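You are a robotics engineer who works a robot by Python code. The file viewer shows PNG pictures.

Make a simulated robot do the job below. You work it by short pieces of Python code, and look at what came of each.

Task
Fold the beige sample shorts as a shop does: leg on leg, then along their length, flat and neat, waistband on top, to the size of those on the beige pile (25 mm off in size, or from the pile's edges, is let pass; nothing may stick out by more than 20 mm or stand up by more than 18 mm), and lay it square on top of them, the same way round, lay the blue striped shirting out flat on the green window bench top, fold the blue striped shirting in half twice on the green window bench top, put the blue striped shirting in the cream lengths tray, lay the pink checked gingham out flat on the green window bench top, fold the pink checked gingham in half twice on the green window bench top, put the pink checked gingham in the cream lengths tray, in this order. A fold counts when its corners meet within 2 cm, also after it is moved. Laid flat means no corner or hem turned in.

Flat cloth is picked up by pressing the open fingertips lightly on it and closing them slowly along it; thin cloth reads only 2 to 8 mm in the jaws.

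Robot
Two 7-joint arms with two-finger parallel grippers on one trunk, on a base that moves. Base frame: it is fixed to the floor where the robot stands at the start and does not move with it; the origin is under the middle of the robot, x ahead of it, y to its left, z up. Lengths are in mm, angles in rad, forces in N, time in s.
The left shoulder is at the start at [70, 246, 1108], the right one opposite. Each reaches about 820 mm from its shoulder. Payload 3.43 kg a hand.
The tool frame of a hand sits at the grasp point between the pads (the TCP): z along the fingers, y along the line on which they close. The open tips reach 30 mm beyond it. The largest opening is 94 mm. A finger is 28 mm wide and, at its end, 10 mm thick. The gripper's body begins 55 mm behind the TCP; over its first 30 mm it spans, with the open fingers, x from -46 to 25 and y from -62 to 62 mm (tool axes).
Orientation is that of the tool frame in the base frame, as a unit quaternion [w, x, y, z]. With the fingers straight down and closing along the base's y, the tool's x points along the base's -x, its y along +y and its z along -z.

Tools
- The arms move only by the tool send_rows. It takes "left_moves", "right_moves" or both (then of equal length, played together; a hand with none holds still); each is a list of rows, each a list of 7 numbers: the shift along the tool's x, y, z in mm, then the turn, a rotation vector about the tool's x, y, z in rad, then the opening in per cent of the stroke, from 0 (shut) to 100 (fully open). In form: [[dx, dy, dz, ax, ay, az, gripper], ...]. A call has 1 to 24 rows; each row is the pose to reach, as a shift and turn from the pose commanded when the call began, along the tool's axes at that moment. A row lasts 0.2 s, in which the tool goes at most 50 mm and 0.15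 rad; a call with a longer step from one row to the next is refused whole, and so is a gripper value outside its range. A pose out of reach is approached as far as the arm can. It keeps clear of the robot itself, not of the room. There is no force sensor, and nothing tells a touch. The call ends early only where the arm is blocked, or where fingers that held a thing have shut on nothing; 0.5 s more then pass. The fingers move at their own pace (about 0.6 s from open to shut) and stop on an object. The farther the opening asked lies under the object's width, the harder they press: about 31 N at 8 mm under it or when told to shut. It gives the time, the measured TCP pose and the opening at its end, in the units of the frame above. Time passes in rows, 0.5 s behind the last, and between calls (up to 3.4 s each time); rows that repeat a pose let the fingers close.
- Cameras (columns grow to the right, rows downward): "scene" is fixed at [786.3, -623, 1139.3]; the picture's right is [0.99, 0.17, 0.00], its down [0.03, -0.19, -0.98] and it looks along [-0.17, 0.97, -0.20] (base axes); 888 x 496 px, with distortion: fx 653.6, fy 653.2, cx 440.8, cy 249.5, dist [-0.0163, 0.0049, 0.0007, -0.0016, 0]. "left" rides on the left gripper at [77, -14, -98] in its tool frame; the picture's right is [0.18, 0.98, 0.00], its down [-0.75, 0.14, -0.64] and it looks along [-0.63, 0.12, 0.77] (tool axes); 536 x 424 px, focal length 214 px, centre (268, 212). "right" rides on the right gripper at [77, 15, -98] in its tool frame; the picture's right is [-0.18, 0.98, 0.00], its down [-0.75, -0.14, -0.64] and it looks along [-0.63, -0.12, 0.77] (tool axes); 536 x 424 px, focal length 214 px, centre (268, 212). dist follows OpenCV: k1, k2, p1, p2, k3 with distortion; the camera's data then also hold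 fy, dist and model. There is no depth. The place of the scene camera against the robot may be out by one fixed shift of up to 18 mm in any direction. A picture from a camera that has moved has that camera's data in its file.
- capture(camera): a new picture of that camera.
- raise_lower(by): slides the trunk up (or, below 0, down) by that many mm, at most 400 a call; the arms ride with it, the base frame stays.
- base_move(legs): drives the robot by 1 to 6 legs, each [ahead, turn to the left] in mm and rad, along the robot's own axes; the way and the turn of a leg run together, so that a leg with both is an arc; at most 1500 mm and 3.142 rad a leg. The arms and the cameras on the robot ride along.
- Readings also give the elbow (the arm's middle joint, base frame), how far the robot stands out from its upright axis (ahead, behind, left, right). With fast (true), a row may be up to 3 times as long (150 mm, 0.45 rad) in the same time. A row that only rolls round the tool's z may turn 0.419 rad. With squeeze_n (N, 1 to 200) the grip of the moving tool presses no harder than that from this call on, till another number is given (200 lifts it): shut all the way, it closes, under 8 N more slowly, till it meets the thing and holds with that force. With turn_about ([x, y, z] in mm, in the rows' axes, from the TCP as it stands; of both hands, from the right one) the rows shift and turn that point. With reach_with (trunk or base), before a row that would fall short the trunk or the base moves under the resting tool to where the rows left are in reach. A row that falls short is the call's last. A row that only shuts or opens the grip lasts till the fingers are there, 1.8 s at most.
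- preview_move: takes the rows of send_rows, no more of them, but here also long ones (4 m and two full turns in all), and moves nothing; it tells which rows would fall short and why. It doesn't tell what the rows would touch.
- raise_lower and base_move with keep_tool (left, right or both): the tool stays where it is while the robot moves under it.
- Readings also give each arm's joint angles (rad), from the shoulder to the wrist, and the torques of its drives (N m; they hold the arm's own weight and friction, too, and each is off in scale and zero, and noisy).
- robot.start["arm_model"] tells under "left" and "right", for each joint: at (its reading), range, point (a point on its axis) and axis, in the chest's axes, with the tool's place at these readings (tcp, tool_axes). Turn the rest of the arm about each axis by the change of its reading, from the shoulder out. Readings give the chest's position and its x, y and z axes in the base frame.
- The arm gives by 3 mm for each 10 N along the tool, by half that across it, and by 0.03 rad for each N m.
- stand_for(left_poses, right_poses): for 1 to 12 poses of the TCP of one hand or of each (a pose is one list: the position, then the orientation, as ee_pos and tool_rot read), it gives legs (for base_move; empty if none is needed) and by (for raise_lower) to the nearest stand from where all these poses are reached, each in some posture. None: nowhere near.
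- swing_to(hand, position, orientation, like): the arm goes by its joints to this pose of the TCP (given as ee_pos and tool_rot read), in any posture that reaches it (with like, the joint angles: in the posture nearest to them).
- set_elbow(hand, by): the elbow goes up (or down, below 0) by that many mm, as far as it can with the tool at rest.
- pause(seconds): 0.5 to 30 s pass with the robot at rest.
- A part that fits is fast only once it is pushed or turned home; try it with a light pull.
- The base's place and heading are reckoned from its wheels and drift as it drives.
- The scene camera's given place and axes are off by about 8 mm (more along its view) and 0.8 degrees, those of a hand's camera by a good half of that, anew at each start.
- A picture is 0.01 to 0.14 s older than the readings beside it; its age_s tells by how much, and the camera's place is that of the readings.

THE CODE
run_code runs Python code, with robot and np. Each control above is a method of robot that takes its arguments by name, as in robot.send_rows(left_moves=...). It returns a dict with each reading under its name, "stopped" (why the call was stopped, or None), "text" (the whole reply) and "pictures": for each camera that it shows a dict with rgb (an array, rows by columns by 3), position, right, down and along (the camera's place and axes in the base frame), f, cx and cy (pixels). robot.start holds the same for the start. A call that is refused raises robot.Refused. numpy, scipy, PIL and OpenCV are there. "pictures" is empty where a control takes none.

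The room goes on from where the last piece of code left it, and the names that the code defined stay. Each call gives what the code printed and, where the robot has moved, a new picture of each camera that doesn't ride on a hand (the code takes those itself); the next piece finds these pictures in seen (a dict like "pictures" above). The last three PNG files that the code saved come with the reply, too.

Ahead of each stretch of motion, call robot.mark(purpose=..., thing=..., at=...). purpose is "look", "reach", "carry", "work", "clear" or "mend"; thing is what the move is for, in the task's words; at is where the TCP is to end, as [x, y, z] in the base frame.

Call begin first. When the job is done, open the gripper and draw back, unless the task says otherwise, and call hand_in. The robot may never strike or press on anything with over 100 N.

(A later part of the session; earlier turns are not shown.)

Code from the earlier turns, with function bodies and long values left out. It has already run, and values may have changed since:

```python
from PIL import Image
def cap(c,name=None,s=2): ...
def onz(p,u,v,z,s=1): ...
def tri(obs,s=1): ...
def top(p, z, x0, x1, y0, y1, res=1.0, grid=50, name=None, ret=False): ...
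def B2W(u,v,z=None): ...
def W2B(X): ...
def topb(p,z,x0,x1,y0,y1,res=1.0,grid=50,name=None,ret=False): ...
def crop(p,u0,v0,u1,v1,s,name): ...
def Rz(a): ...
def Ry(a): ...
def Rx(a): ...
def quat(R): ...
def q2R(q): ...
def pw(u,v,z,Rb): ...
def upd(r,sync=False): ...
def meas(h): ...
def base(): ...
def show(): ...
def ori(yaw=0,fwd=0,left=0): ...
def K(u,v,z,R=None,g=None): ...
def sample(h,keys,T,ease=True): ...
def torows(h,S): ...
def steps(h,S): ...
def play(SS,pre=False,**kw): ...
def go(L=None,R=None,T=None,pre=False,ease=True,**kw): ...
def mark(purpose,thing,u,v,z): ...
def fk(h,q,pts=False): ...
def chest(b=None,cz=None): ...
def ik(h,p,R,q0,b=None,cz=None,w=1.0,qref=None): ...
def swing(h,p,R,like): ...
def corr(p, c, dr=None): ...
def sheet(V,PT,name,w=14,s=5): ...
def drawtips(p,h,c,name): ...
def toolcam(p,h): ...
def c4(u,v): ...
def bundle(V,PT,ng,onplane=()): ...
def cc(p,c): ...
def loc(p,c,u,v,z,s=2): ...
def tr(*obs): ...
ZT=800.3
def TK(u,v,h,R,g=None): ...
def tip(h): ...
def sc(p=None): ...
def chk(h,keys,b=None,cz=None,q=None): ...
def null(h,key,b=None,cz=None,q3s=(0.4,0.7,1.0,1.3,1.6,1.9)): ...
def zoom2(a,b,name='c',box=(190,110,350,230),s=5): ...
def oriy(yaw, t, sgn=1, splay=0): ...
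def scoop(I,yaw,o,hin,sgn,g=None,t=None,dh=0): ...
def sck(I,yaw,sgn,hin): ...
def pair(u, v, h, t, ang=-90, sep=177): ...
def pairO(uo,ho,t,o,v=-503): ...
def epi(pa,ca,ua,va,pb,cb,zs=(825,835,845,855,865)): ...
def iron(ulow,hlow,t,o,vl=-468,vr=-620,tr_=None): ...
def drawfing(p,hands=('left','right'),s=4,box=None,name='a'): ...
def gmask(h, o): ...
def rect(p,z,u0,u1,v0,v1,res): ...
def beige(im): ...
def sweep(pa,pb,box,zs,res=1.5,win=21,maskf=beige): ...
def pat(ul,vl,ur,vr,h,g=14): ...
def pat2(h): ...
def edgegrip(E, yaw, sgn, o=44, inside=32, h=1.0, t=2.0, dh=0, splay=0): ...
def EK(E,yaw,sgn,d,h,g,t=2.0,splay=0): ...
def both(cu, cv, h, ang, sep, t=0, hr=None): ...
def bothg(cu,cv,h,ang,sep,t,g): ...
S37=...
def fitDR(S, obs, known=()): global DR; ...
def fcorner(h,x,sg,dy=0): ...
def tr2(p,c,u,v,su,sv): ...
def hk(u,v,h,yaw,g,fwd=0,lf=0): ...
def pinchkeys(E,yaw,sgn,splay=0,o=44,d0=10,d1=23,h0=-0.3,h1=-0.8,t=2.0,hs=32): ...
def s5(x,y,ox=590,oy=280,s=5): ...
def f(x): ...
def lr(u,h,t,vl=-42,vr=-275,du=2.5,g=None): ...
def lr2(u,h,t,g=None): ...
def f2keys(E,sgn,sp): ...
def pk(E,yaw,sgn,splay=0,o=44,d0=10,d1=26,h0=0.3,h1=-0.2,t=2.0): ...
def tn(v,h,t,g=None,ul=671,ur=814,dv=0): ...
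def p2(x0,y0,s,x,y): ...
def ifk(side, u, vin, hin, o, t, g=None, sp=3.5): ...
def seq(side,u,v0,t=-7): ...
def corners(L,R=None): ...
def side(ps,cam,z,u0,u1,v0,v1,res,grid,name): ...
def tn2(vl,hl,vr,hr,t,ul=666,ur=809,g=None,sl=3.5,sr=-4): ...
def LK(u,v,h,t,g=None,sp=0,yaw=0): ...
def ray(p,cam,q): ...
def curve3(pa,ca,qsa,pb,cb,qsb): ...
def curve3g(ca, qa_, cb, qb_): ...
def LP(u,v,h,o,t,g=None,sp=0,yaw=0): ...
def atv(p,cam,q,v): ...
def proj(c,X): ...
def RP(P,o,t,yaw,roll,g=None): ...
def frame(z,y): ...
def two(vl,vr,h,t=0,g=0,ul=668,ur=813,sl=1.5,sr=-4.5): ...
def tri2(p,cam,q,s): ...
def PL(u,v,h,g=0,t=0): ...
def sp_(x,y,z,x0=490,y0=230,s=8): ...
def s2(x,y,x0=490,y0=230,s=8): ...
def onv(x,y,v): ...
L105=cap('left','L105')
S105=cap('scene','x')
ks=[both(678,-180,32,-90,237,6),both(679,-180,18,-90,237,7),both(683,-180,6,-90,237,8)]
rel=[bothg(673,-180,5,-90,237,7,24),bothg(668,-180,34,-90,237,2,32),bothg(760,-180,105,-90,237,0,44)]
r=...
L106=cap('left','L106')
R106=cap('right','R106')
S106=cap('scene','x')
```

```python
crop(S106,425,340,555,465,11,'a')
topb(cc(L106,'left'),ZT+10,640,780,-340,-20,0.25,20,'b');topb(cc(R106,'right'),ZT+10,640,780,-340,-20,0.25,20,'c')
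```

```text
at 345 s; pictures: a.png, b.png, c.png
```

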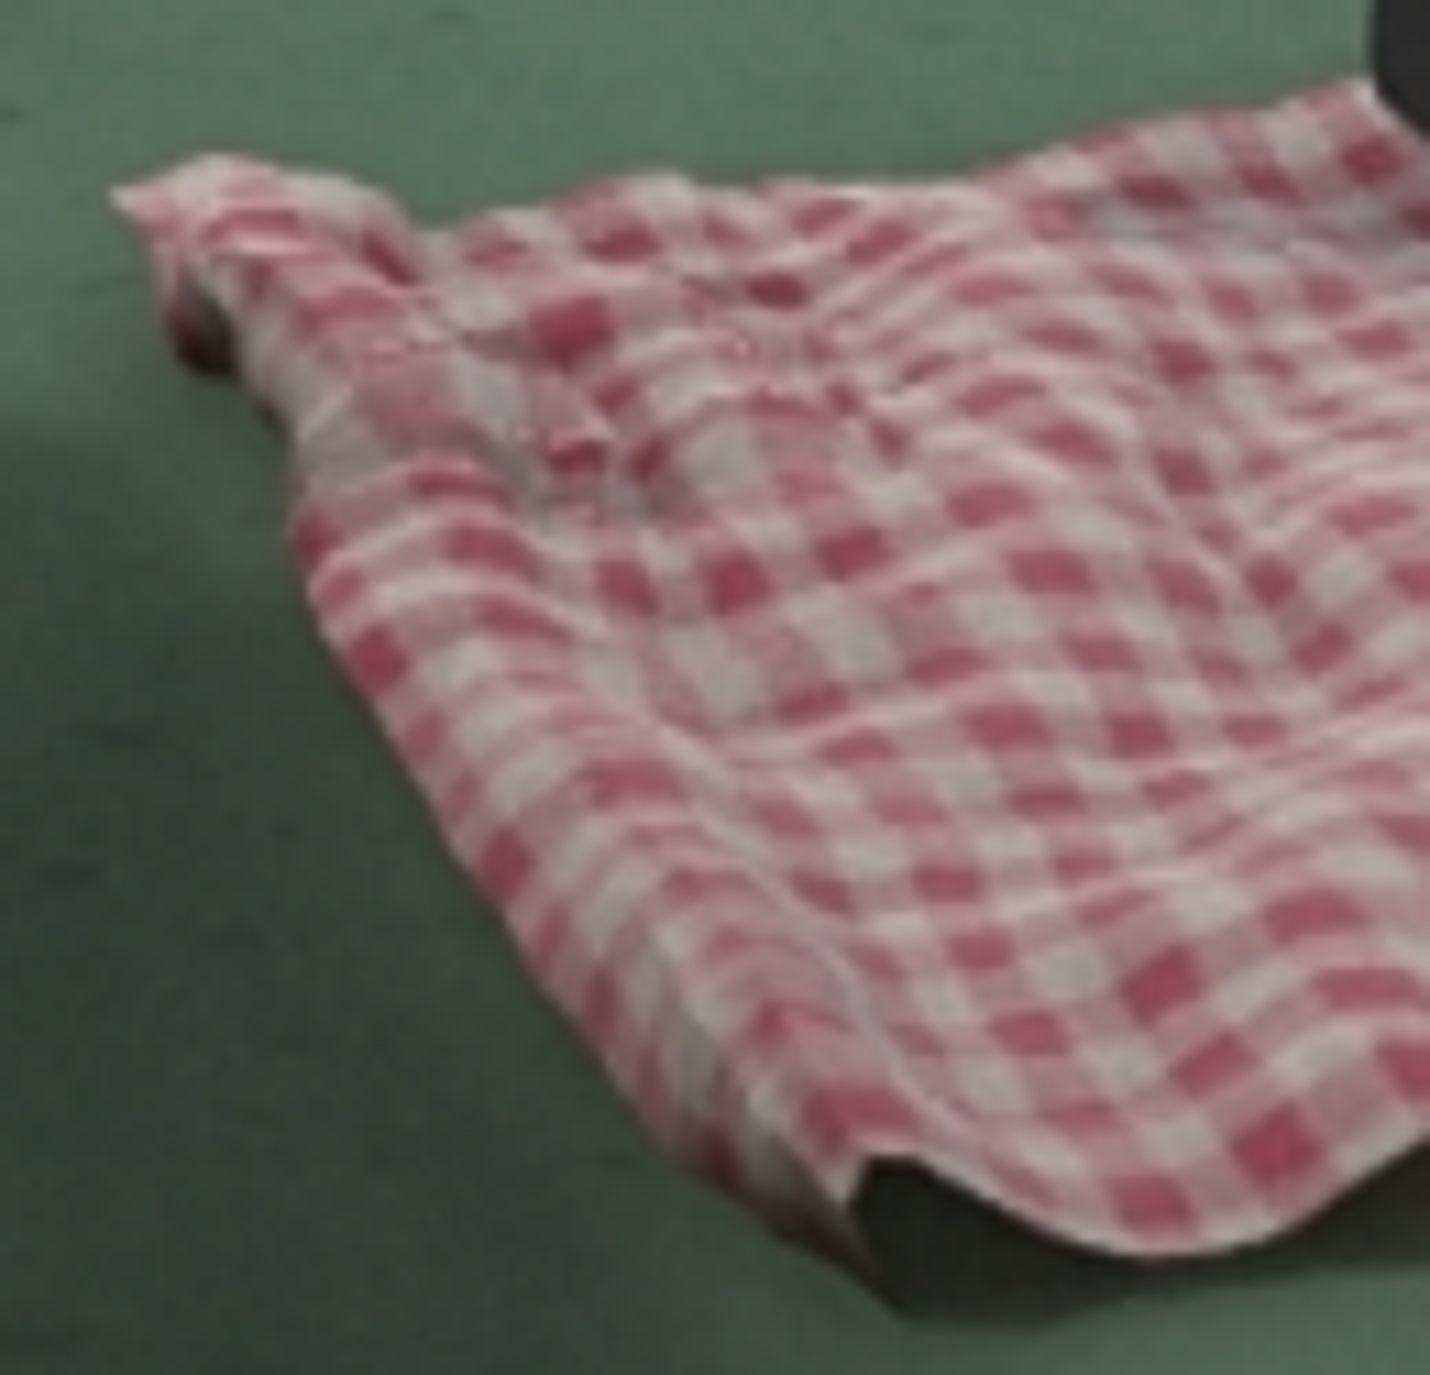

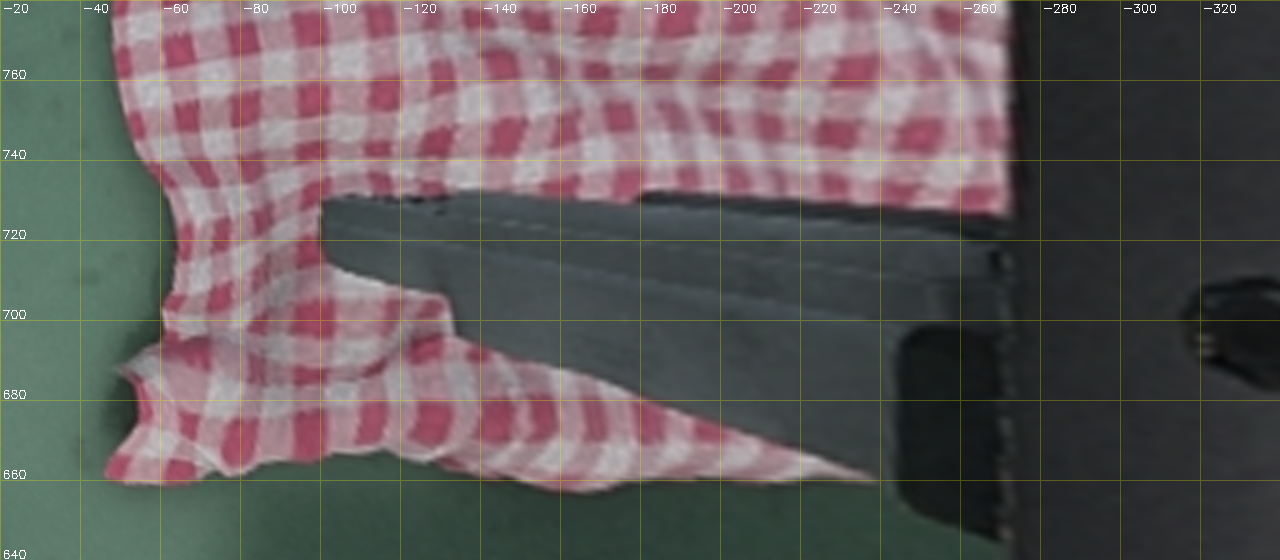

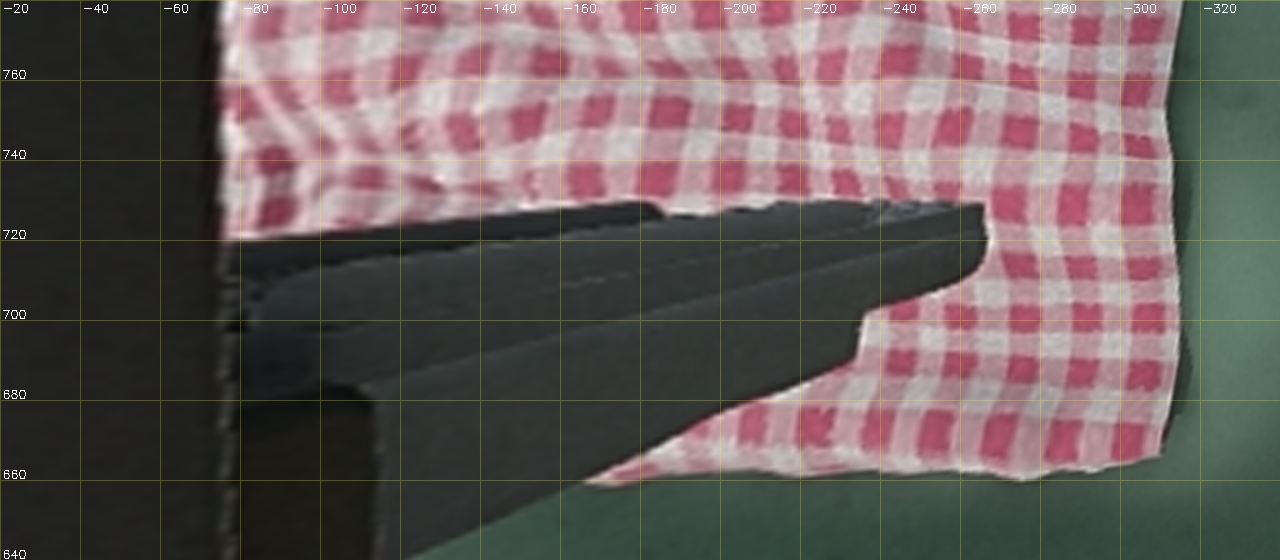

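```python
def pat(u,vl,vr,h,sp=0,g=0,du=0):
    return TK(u+du,vl,h,oriy(-90,0,1,sp),g),TK(u,vr,h,oriy(-90,0,-1,-sp),g)
print(pat(668,-128,-246,26,4)[0][1][:,2],pat(668,-128,-246,26,4)[1][1][:,2])
ks=[pat(667,-126,-246,28,4),pat(668,-126,-246,14,4),pat(673,-126,-246,1.5,4)]
r=go(L=[k[0] for k in ks],R=[k[1] for k in ks],T=[5,1,3],pre=True)
if 'short' not in r['text']:
    mark('mend','pink checked gingham',673,-186,ZT+32)
    r=go(L=[k[0] for k in ks],R=[k[1] for k in ks],T=[5,1,3])
L107=cap('left','L107');R107=cap('right','R107');S107=cap('scene','x');crop(S107,425,340,555,465,11,'c')
Image.fromarray(L107['rgb']).resize((1072,848),Image.LANCZOS).save('a.png');Image.fromarray(R107['rgb']).resize((1072,848),Image.LANCZOS).save('b.png')
```

```text
[ 1.54890487e-17 -6.97564737e-02 -9.97564050e-01] [-1.54890487e-17  6.97564737e-02 -9.97564050e-01]
rows 9 {'left': [34.472, 0.019], 'right': [33.04, 0.019]}
every row is in reach
rows 9 {'left': [34.472, 0.019], 'right': [33.04, 0.019]}
t 347.2 stopped None base [ 3.548e+02 -1.934e+02 -3.000e-01] chest z 1104.6
left [ 673.  -123.6  832.2] err [-0.   0.3  0.5] rot err [-0.  -0.1  0. ] open 0.0 q [1.25, 0.73, 1.57, 2.31, -1.32, -1.82, 0.58] elbow [ 648.  224. 1030.]
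right [ 672.5 -248.   832.4] err [-0.5  0.1  0.7] rot err [-0.1  0.1  0. ] open 0.0 q [2.23, 0.26, 0.77, 2.28, -1.14, -0.79, 0.28] elbow [ 660. -494. 1263.]
at 347 s; pictures: scene, c.png, a.png, b.png
```

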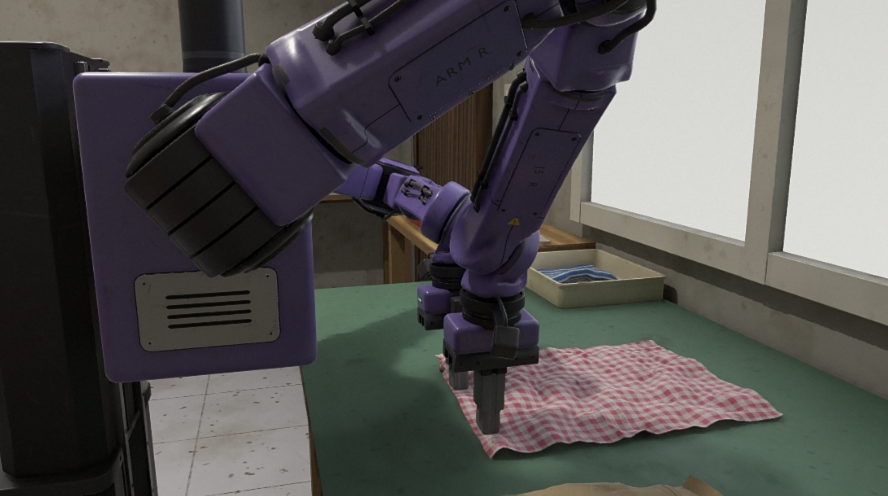

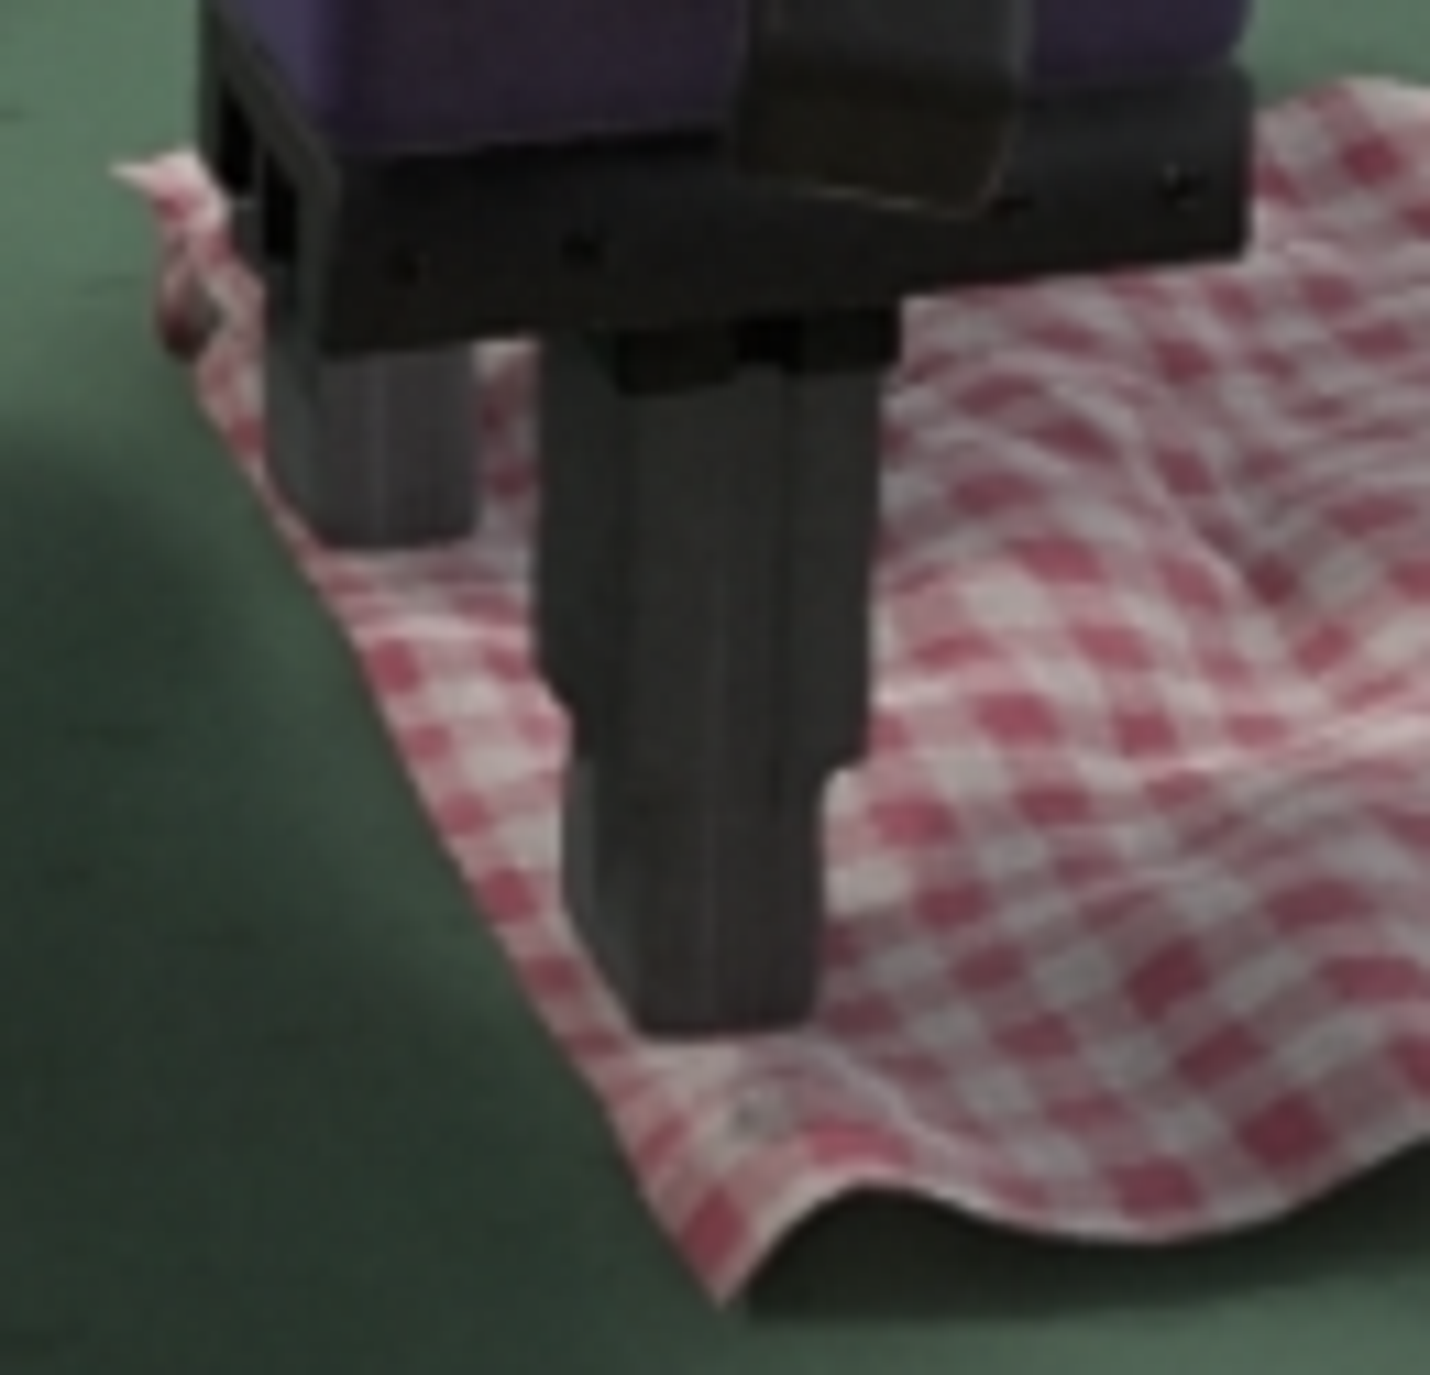

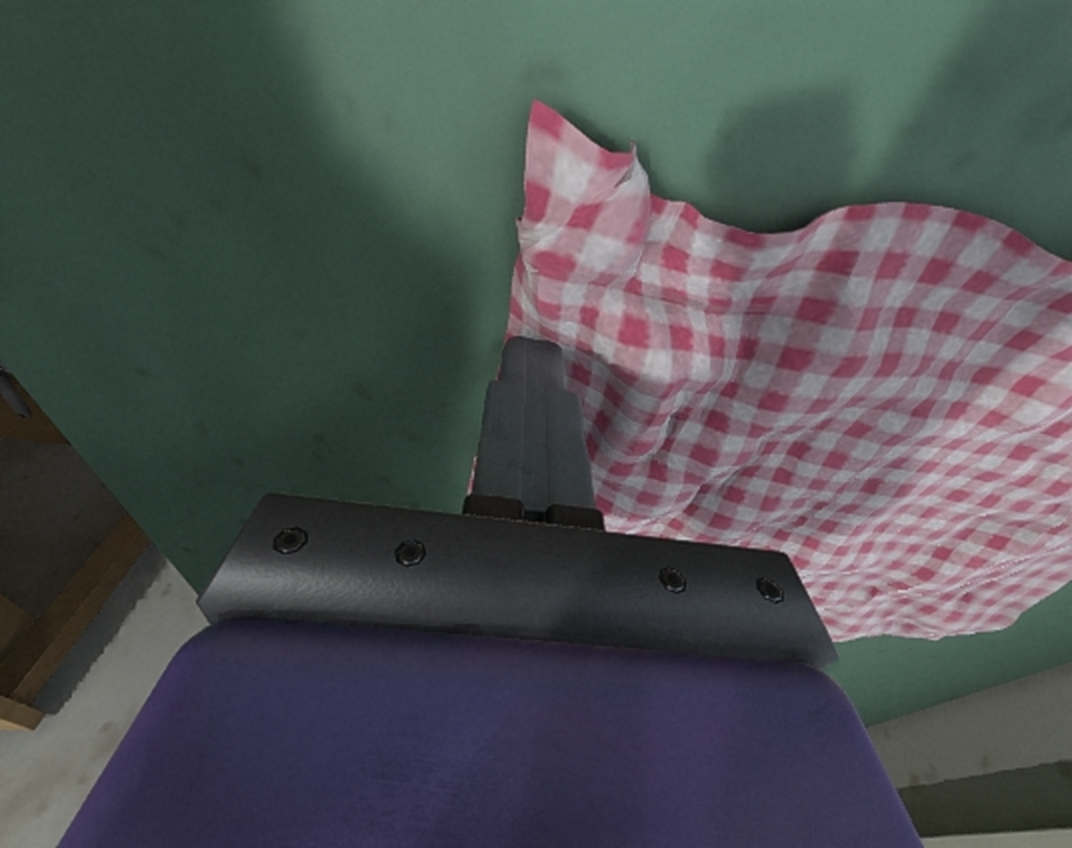

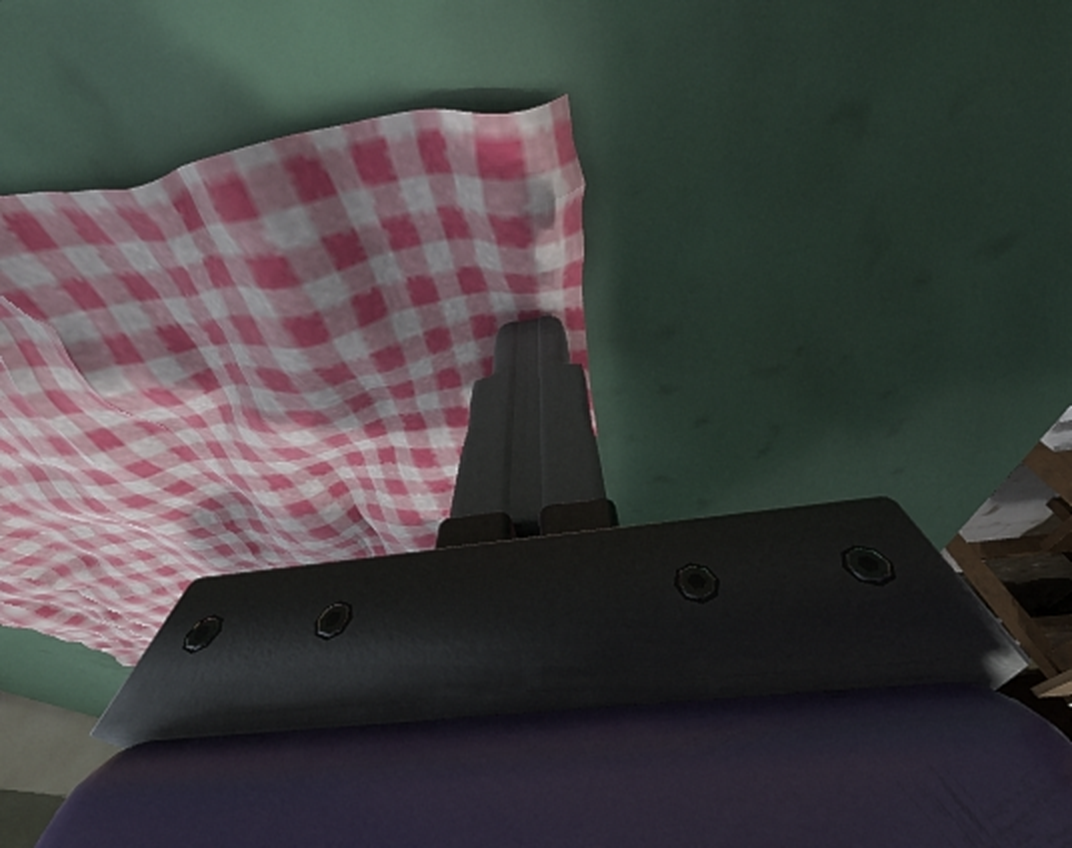

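```python
crop(L107,240,40,380,180,8,'a');topb(cc(L107,'left'),ZT+8,640,760,-150,-30,0.12,10,'b');topb(cc(R107,'right'),ZT+8,640,760,-330,-210,0.12,10,'c')
print(tr2(L107,'left',535,100,425+112/11,340+170/11))
```

```text
(array([659.4, -46. , 817. ]), [1.5, 1.5])
at 347 s; pictures: a.png, b.png, c.png
```

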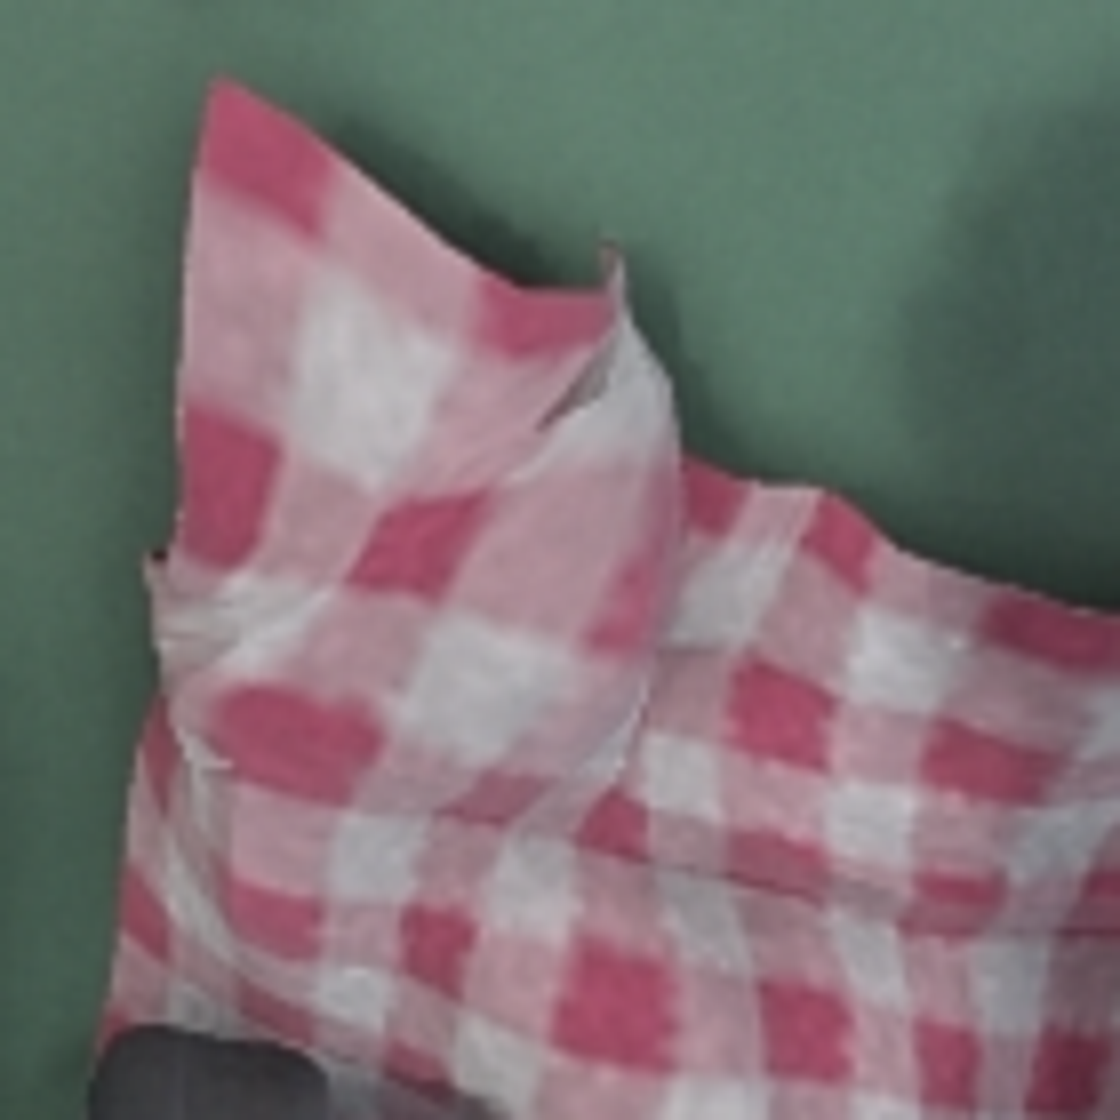

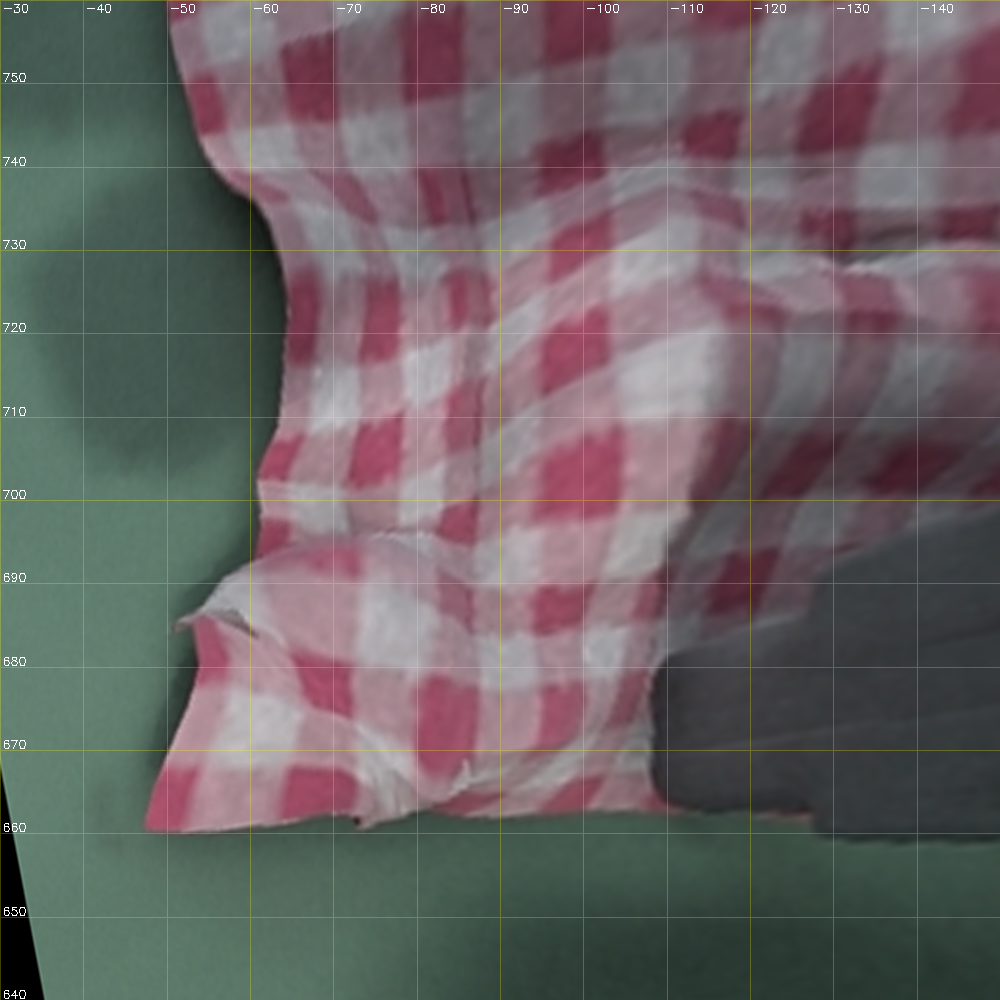

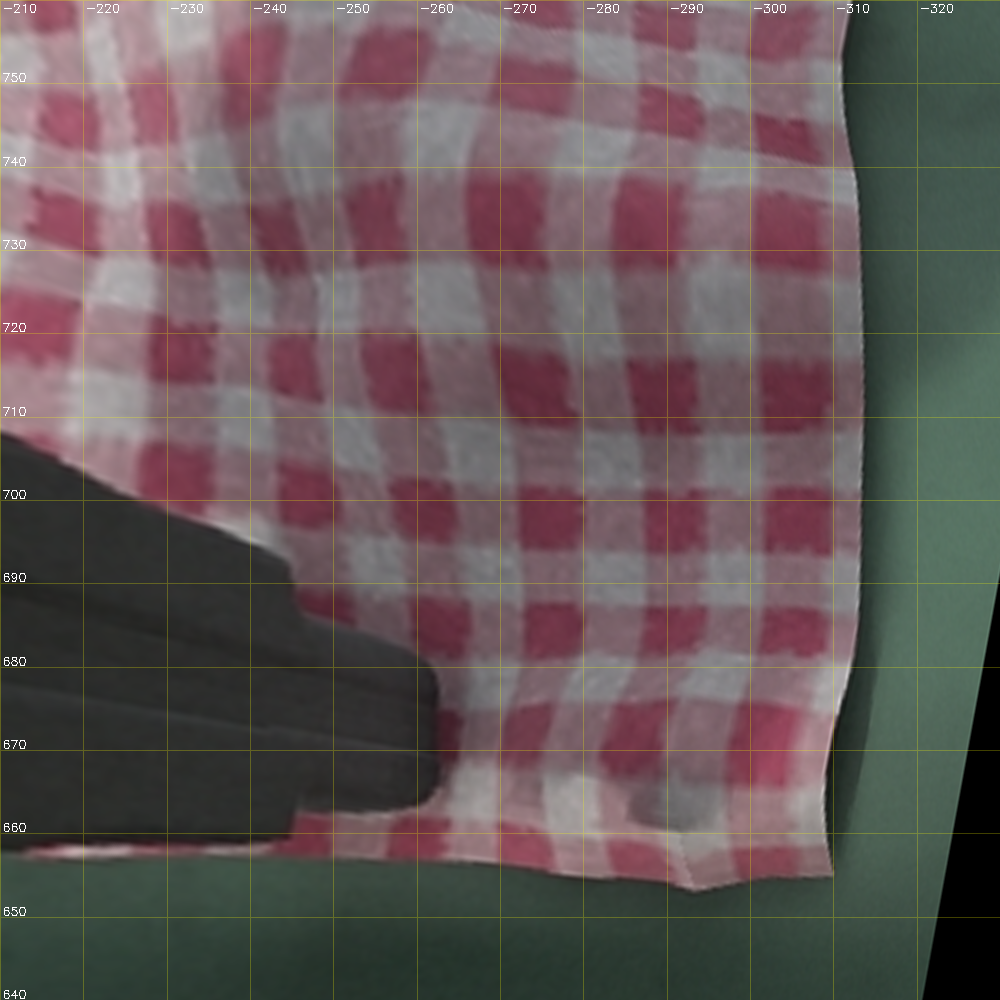

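```python
def Lq(u,v,h,sp=0,g=0): return TK(u,v,h,oriy(-90,0,1,sp),g)
def Rq(u,v,h,sp=0,g=0): return TK(u,v,h,oriy(-90,0,-1,-sp),g)
Lk=[Lq(673,-126,1.5,4),Lq(673,-126,1.5,4),Lq(673,-126,1.5,4),Lq(673,-115,26,2),Lq(673,-66,26,0),Lq(672,-64,16,0),Lq(665,-54,1.5,0)]
Rk=[Rq(673,-250,3.2,3),Rq(672,-294,3,0),Rq(672,-295,1.2,0),Rq(672,-295,1.2,0),Rq(672,-295,1.2,0),Rq(672,-295,1.2,0),Rq(672,-295,1.2,0)]
T=[1,4,1,2,2,1,4]
r=go(L=Lk,R=Rk,T=T,pre=True,ease=False)
if 'short' not in r['text']:
    mark('mend','pink checked gingham',665,-54,ZT+32)
    r=go(L=Lk,R=Rk,T=T,ease=False)
L108=cap('left','L108');R108=cap('right','R108');S108=cap('scene','x');crop(S108,425,340,555,465,11,'c')
crop(L108,200,100,400,260,6,'a');crop(R108,140,90,340,250,6,'b')
```

```text
rows 15 {'left': [23.977, 0.017], 'right': [10.611, 0.017]}
every row is in reach
rows 15 {'left': [23.977, 0.017], 'right': [10.611, 0.017]}
t 350.6 stopped None base [ 3.548e+02 -1.934e+02 -3.000e-01] chest z 1104.7
left [666.2 -53.4 831.9] err [1.2 0.6 0.1] rot err [0. 0. 0.] open 0.0 q [1.24, 0.97, 1.57, 2.42, -1.31, -1.86, 0.48] elbow [ 603.  275. 1044.]
right [ 671.9 -294.8  831.7] err [-0.1  0.2  0.2] rot err [-0.2  0.1  0. ] open 0.0 q [2.28, 0.34, 0.68, 2.34, -1.15, -0.84, 0.24] elbow [ 647. -519. 1270.]
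at 351 s; pictures: scene, c.png, a.png, b.png
```

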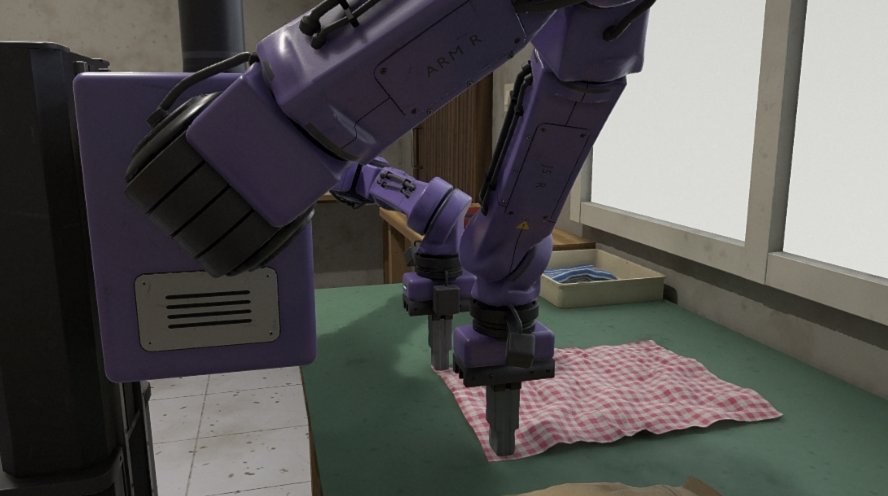

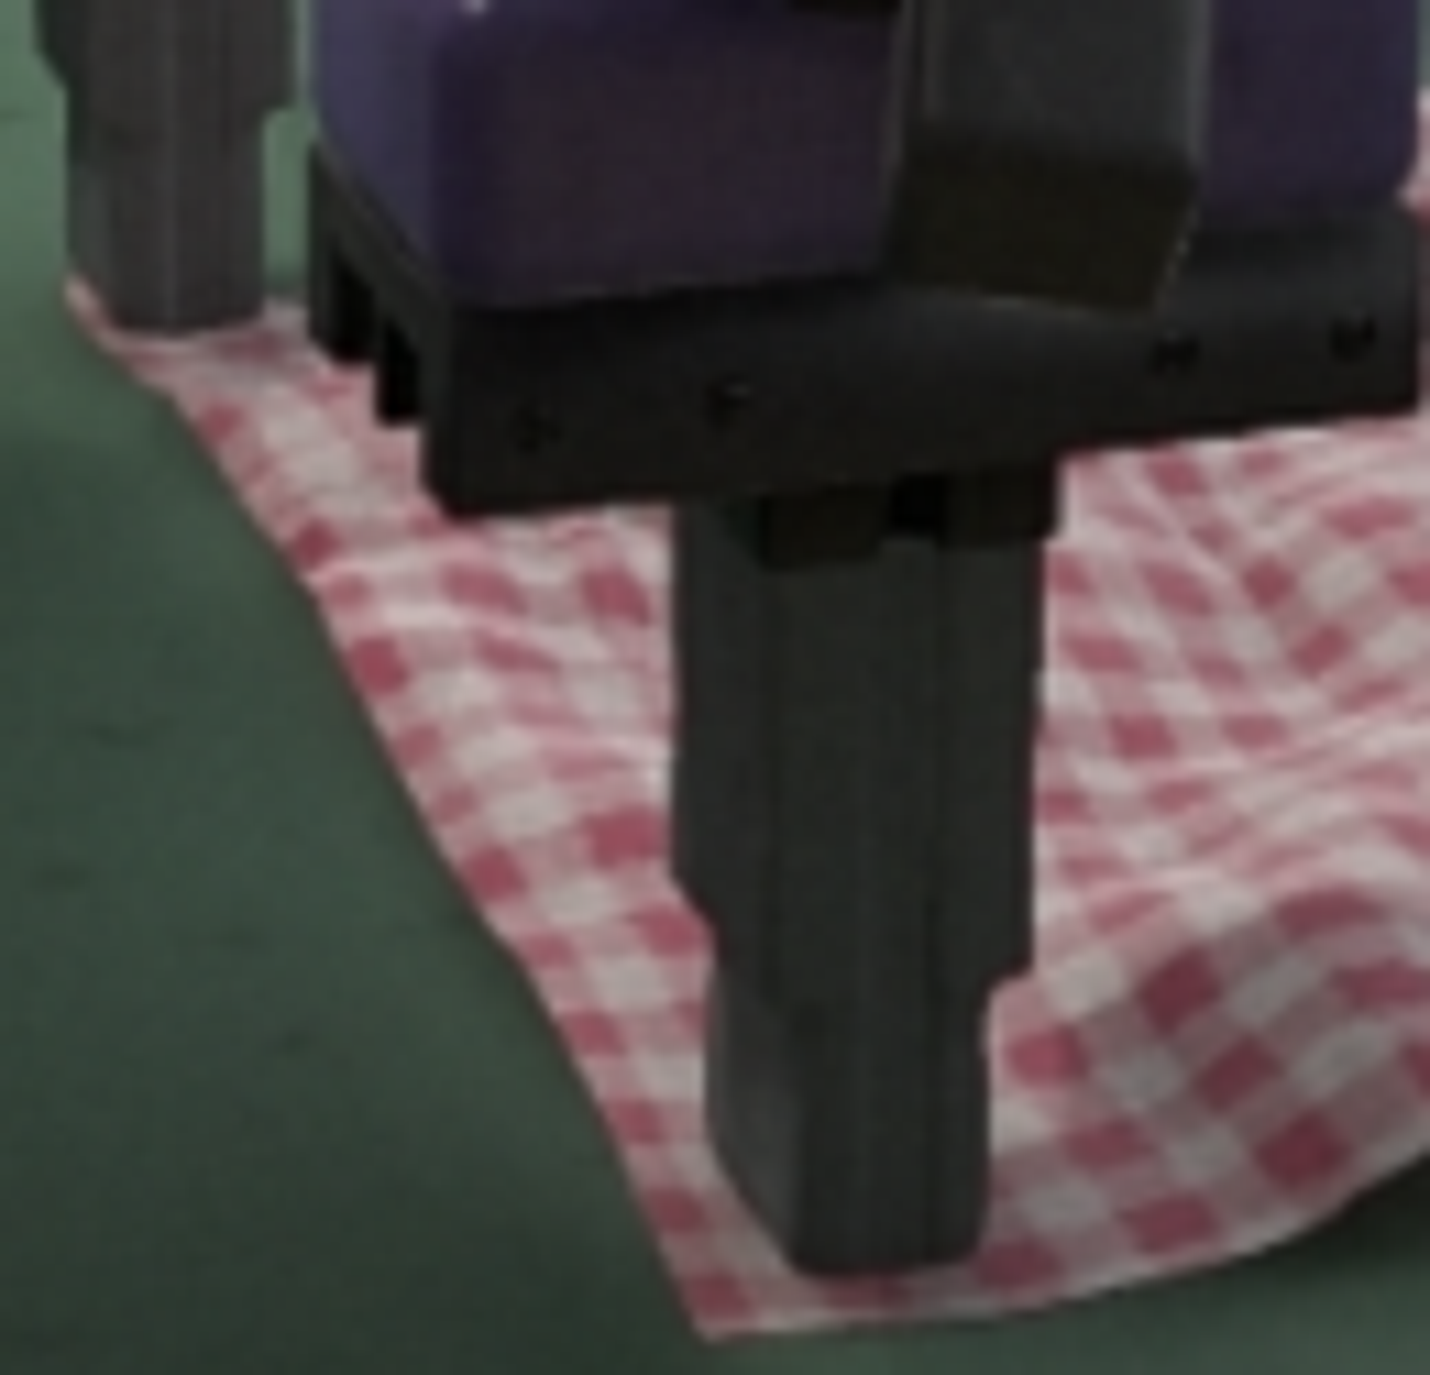

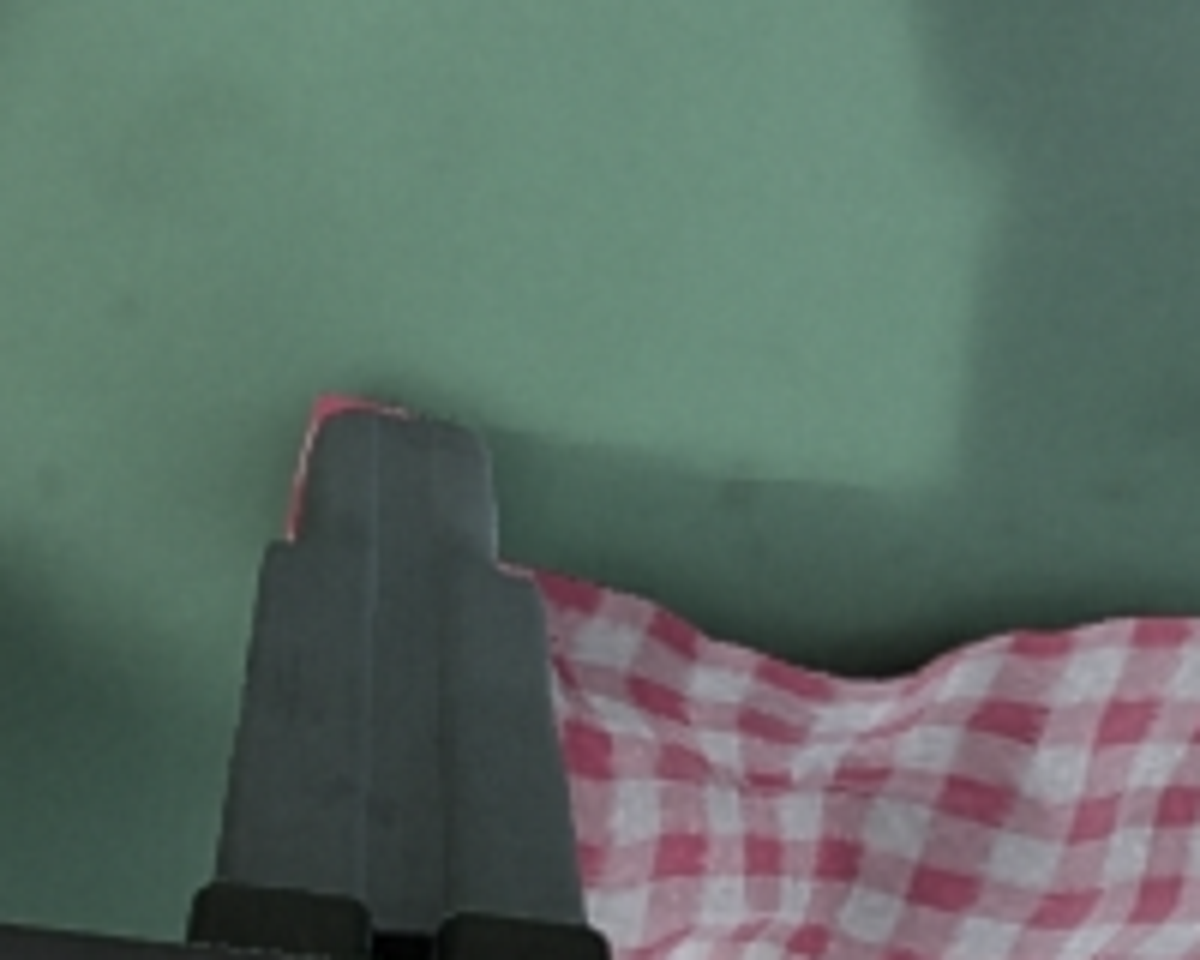

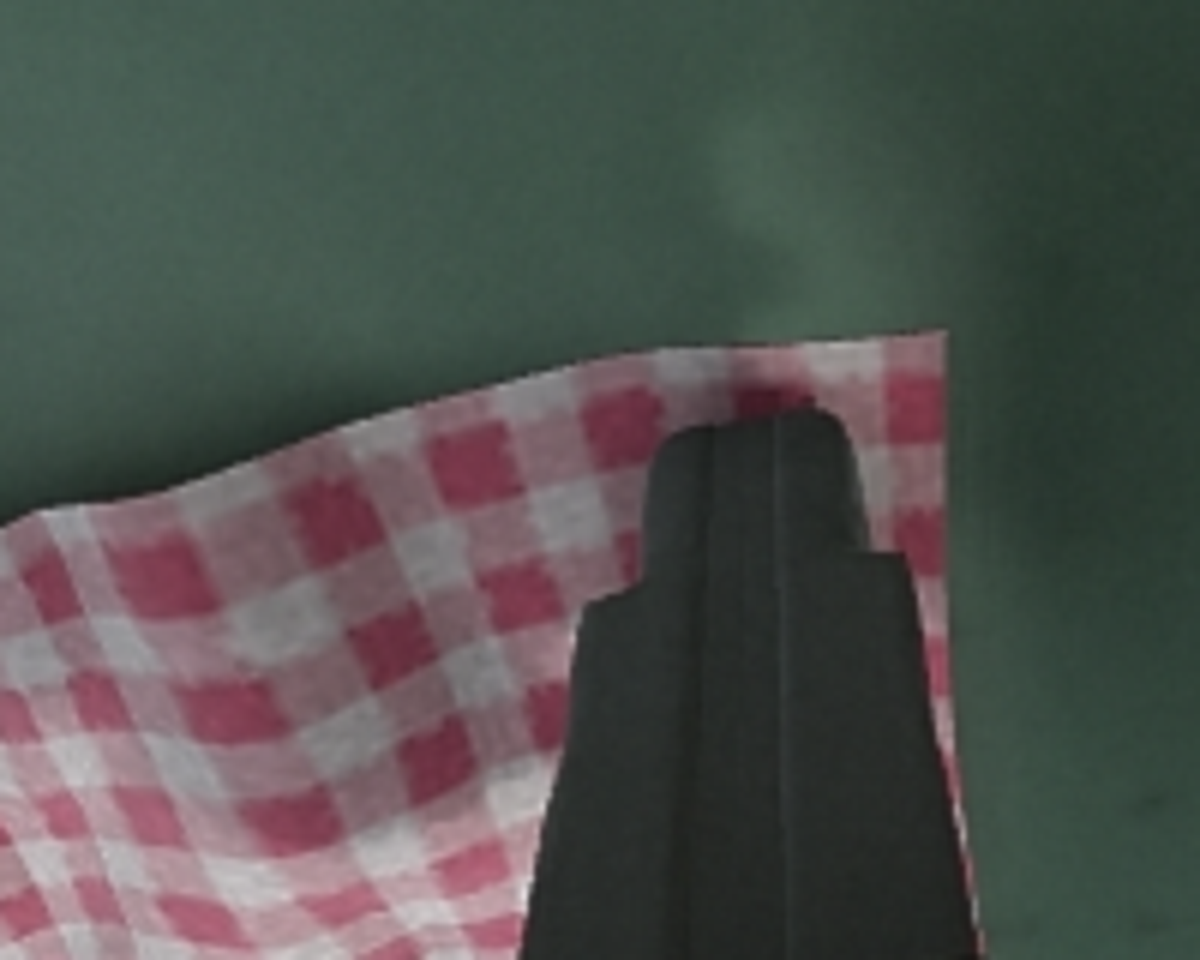

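```python
mark('clear','pink checked gingham',715,-180,ZT+125)
Lk=[Lq(666,-54,25,0,6),Lq(715,-58,95,0,44)];Rk=[Rq(672,-295,25,0,6),Rq(715,-298,95,0,44)]
r=go(L=Lk,R=Rk,T=[2,4])
L109=cap('left','L109');R109=cap('right','R109');S109=cap('scene','x');crop(S109,380,290,800,470,4,'c')
topb(cc(L109,'left'),ZT+4,620,1060,-350,0,0.45,20,'a');topb(cc(R109,'right'),ZT+4,620,1060,-350,0,0.45,20,'b')
```

```text
rows 6 {'left': [26.0, 0.0], 'right': [24.956, 0.0]}
t 352.4 stopped None base [ 3.548e+02 -1.934e+02 -3.000e-01] chest z 1104.4
left [716.  -57.2 925.5] err [1.  0.8 0.2] rot err [-0.1 -0.1  0. ] open 43.7 q [1.49, 0.92, 1.69, 2.3, -0.91, -2.01, 0.48] elbow [ 624.  266. 1091.]
right [ 714.9 -297.6  925.5] err [-0.1  0.4  0.2] rot err [-0.1 -0.1  0. ] open 43.7 q [2.44, 0.51, 0.79, 2.25, -0.75, -1.14, 0.01] elbow [ 606. -561. 1293.]
at 352 s; pictures: scene, c.png, a.png, b.png
```

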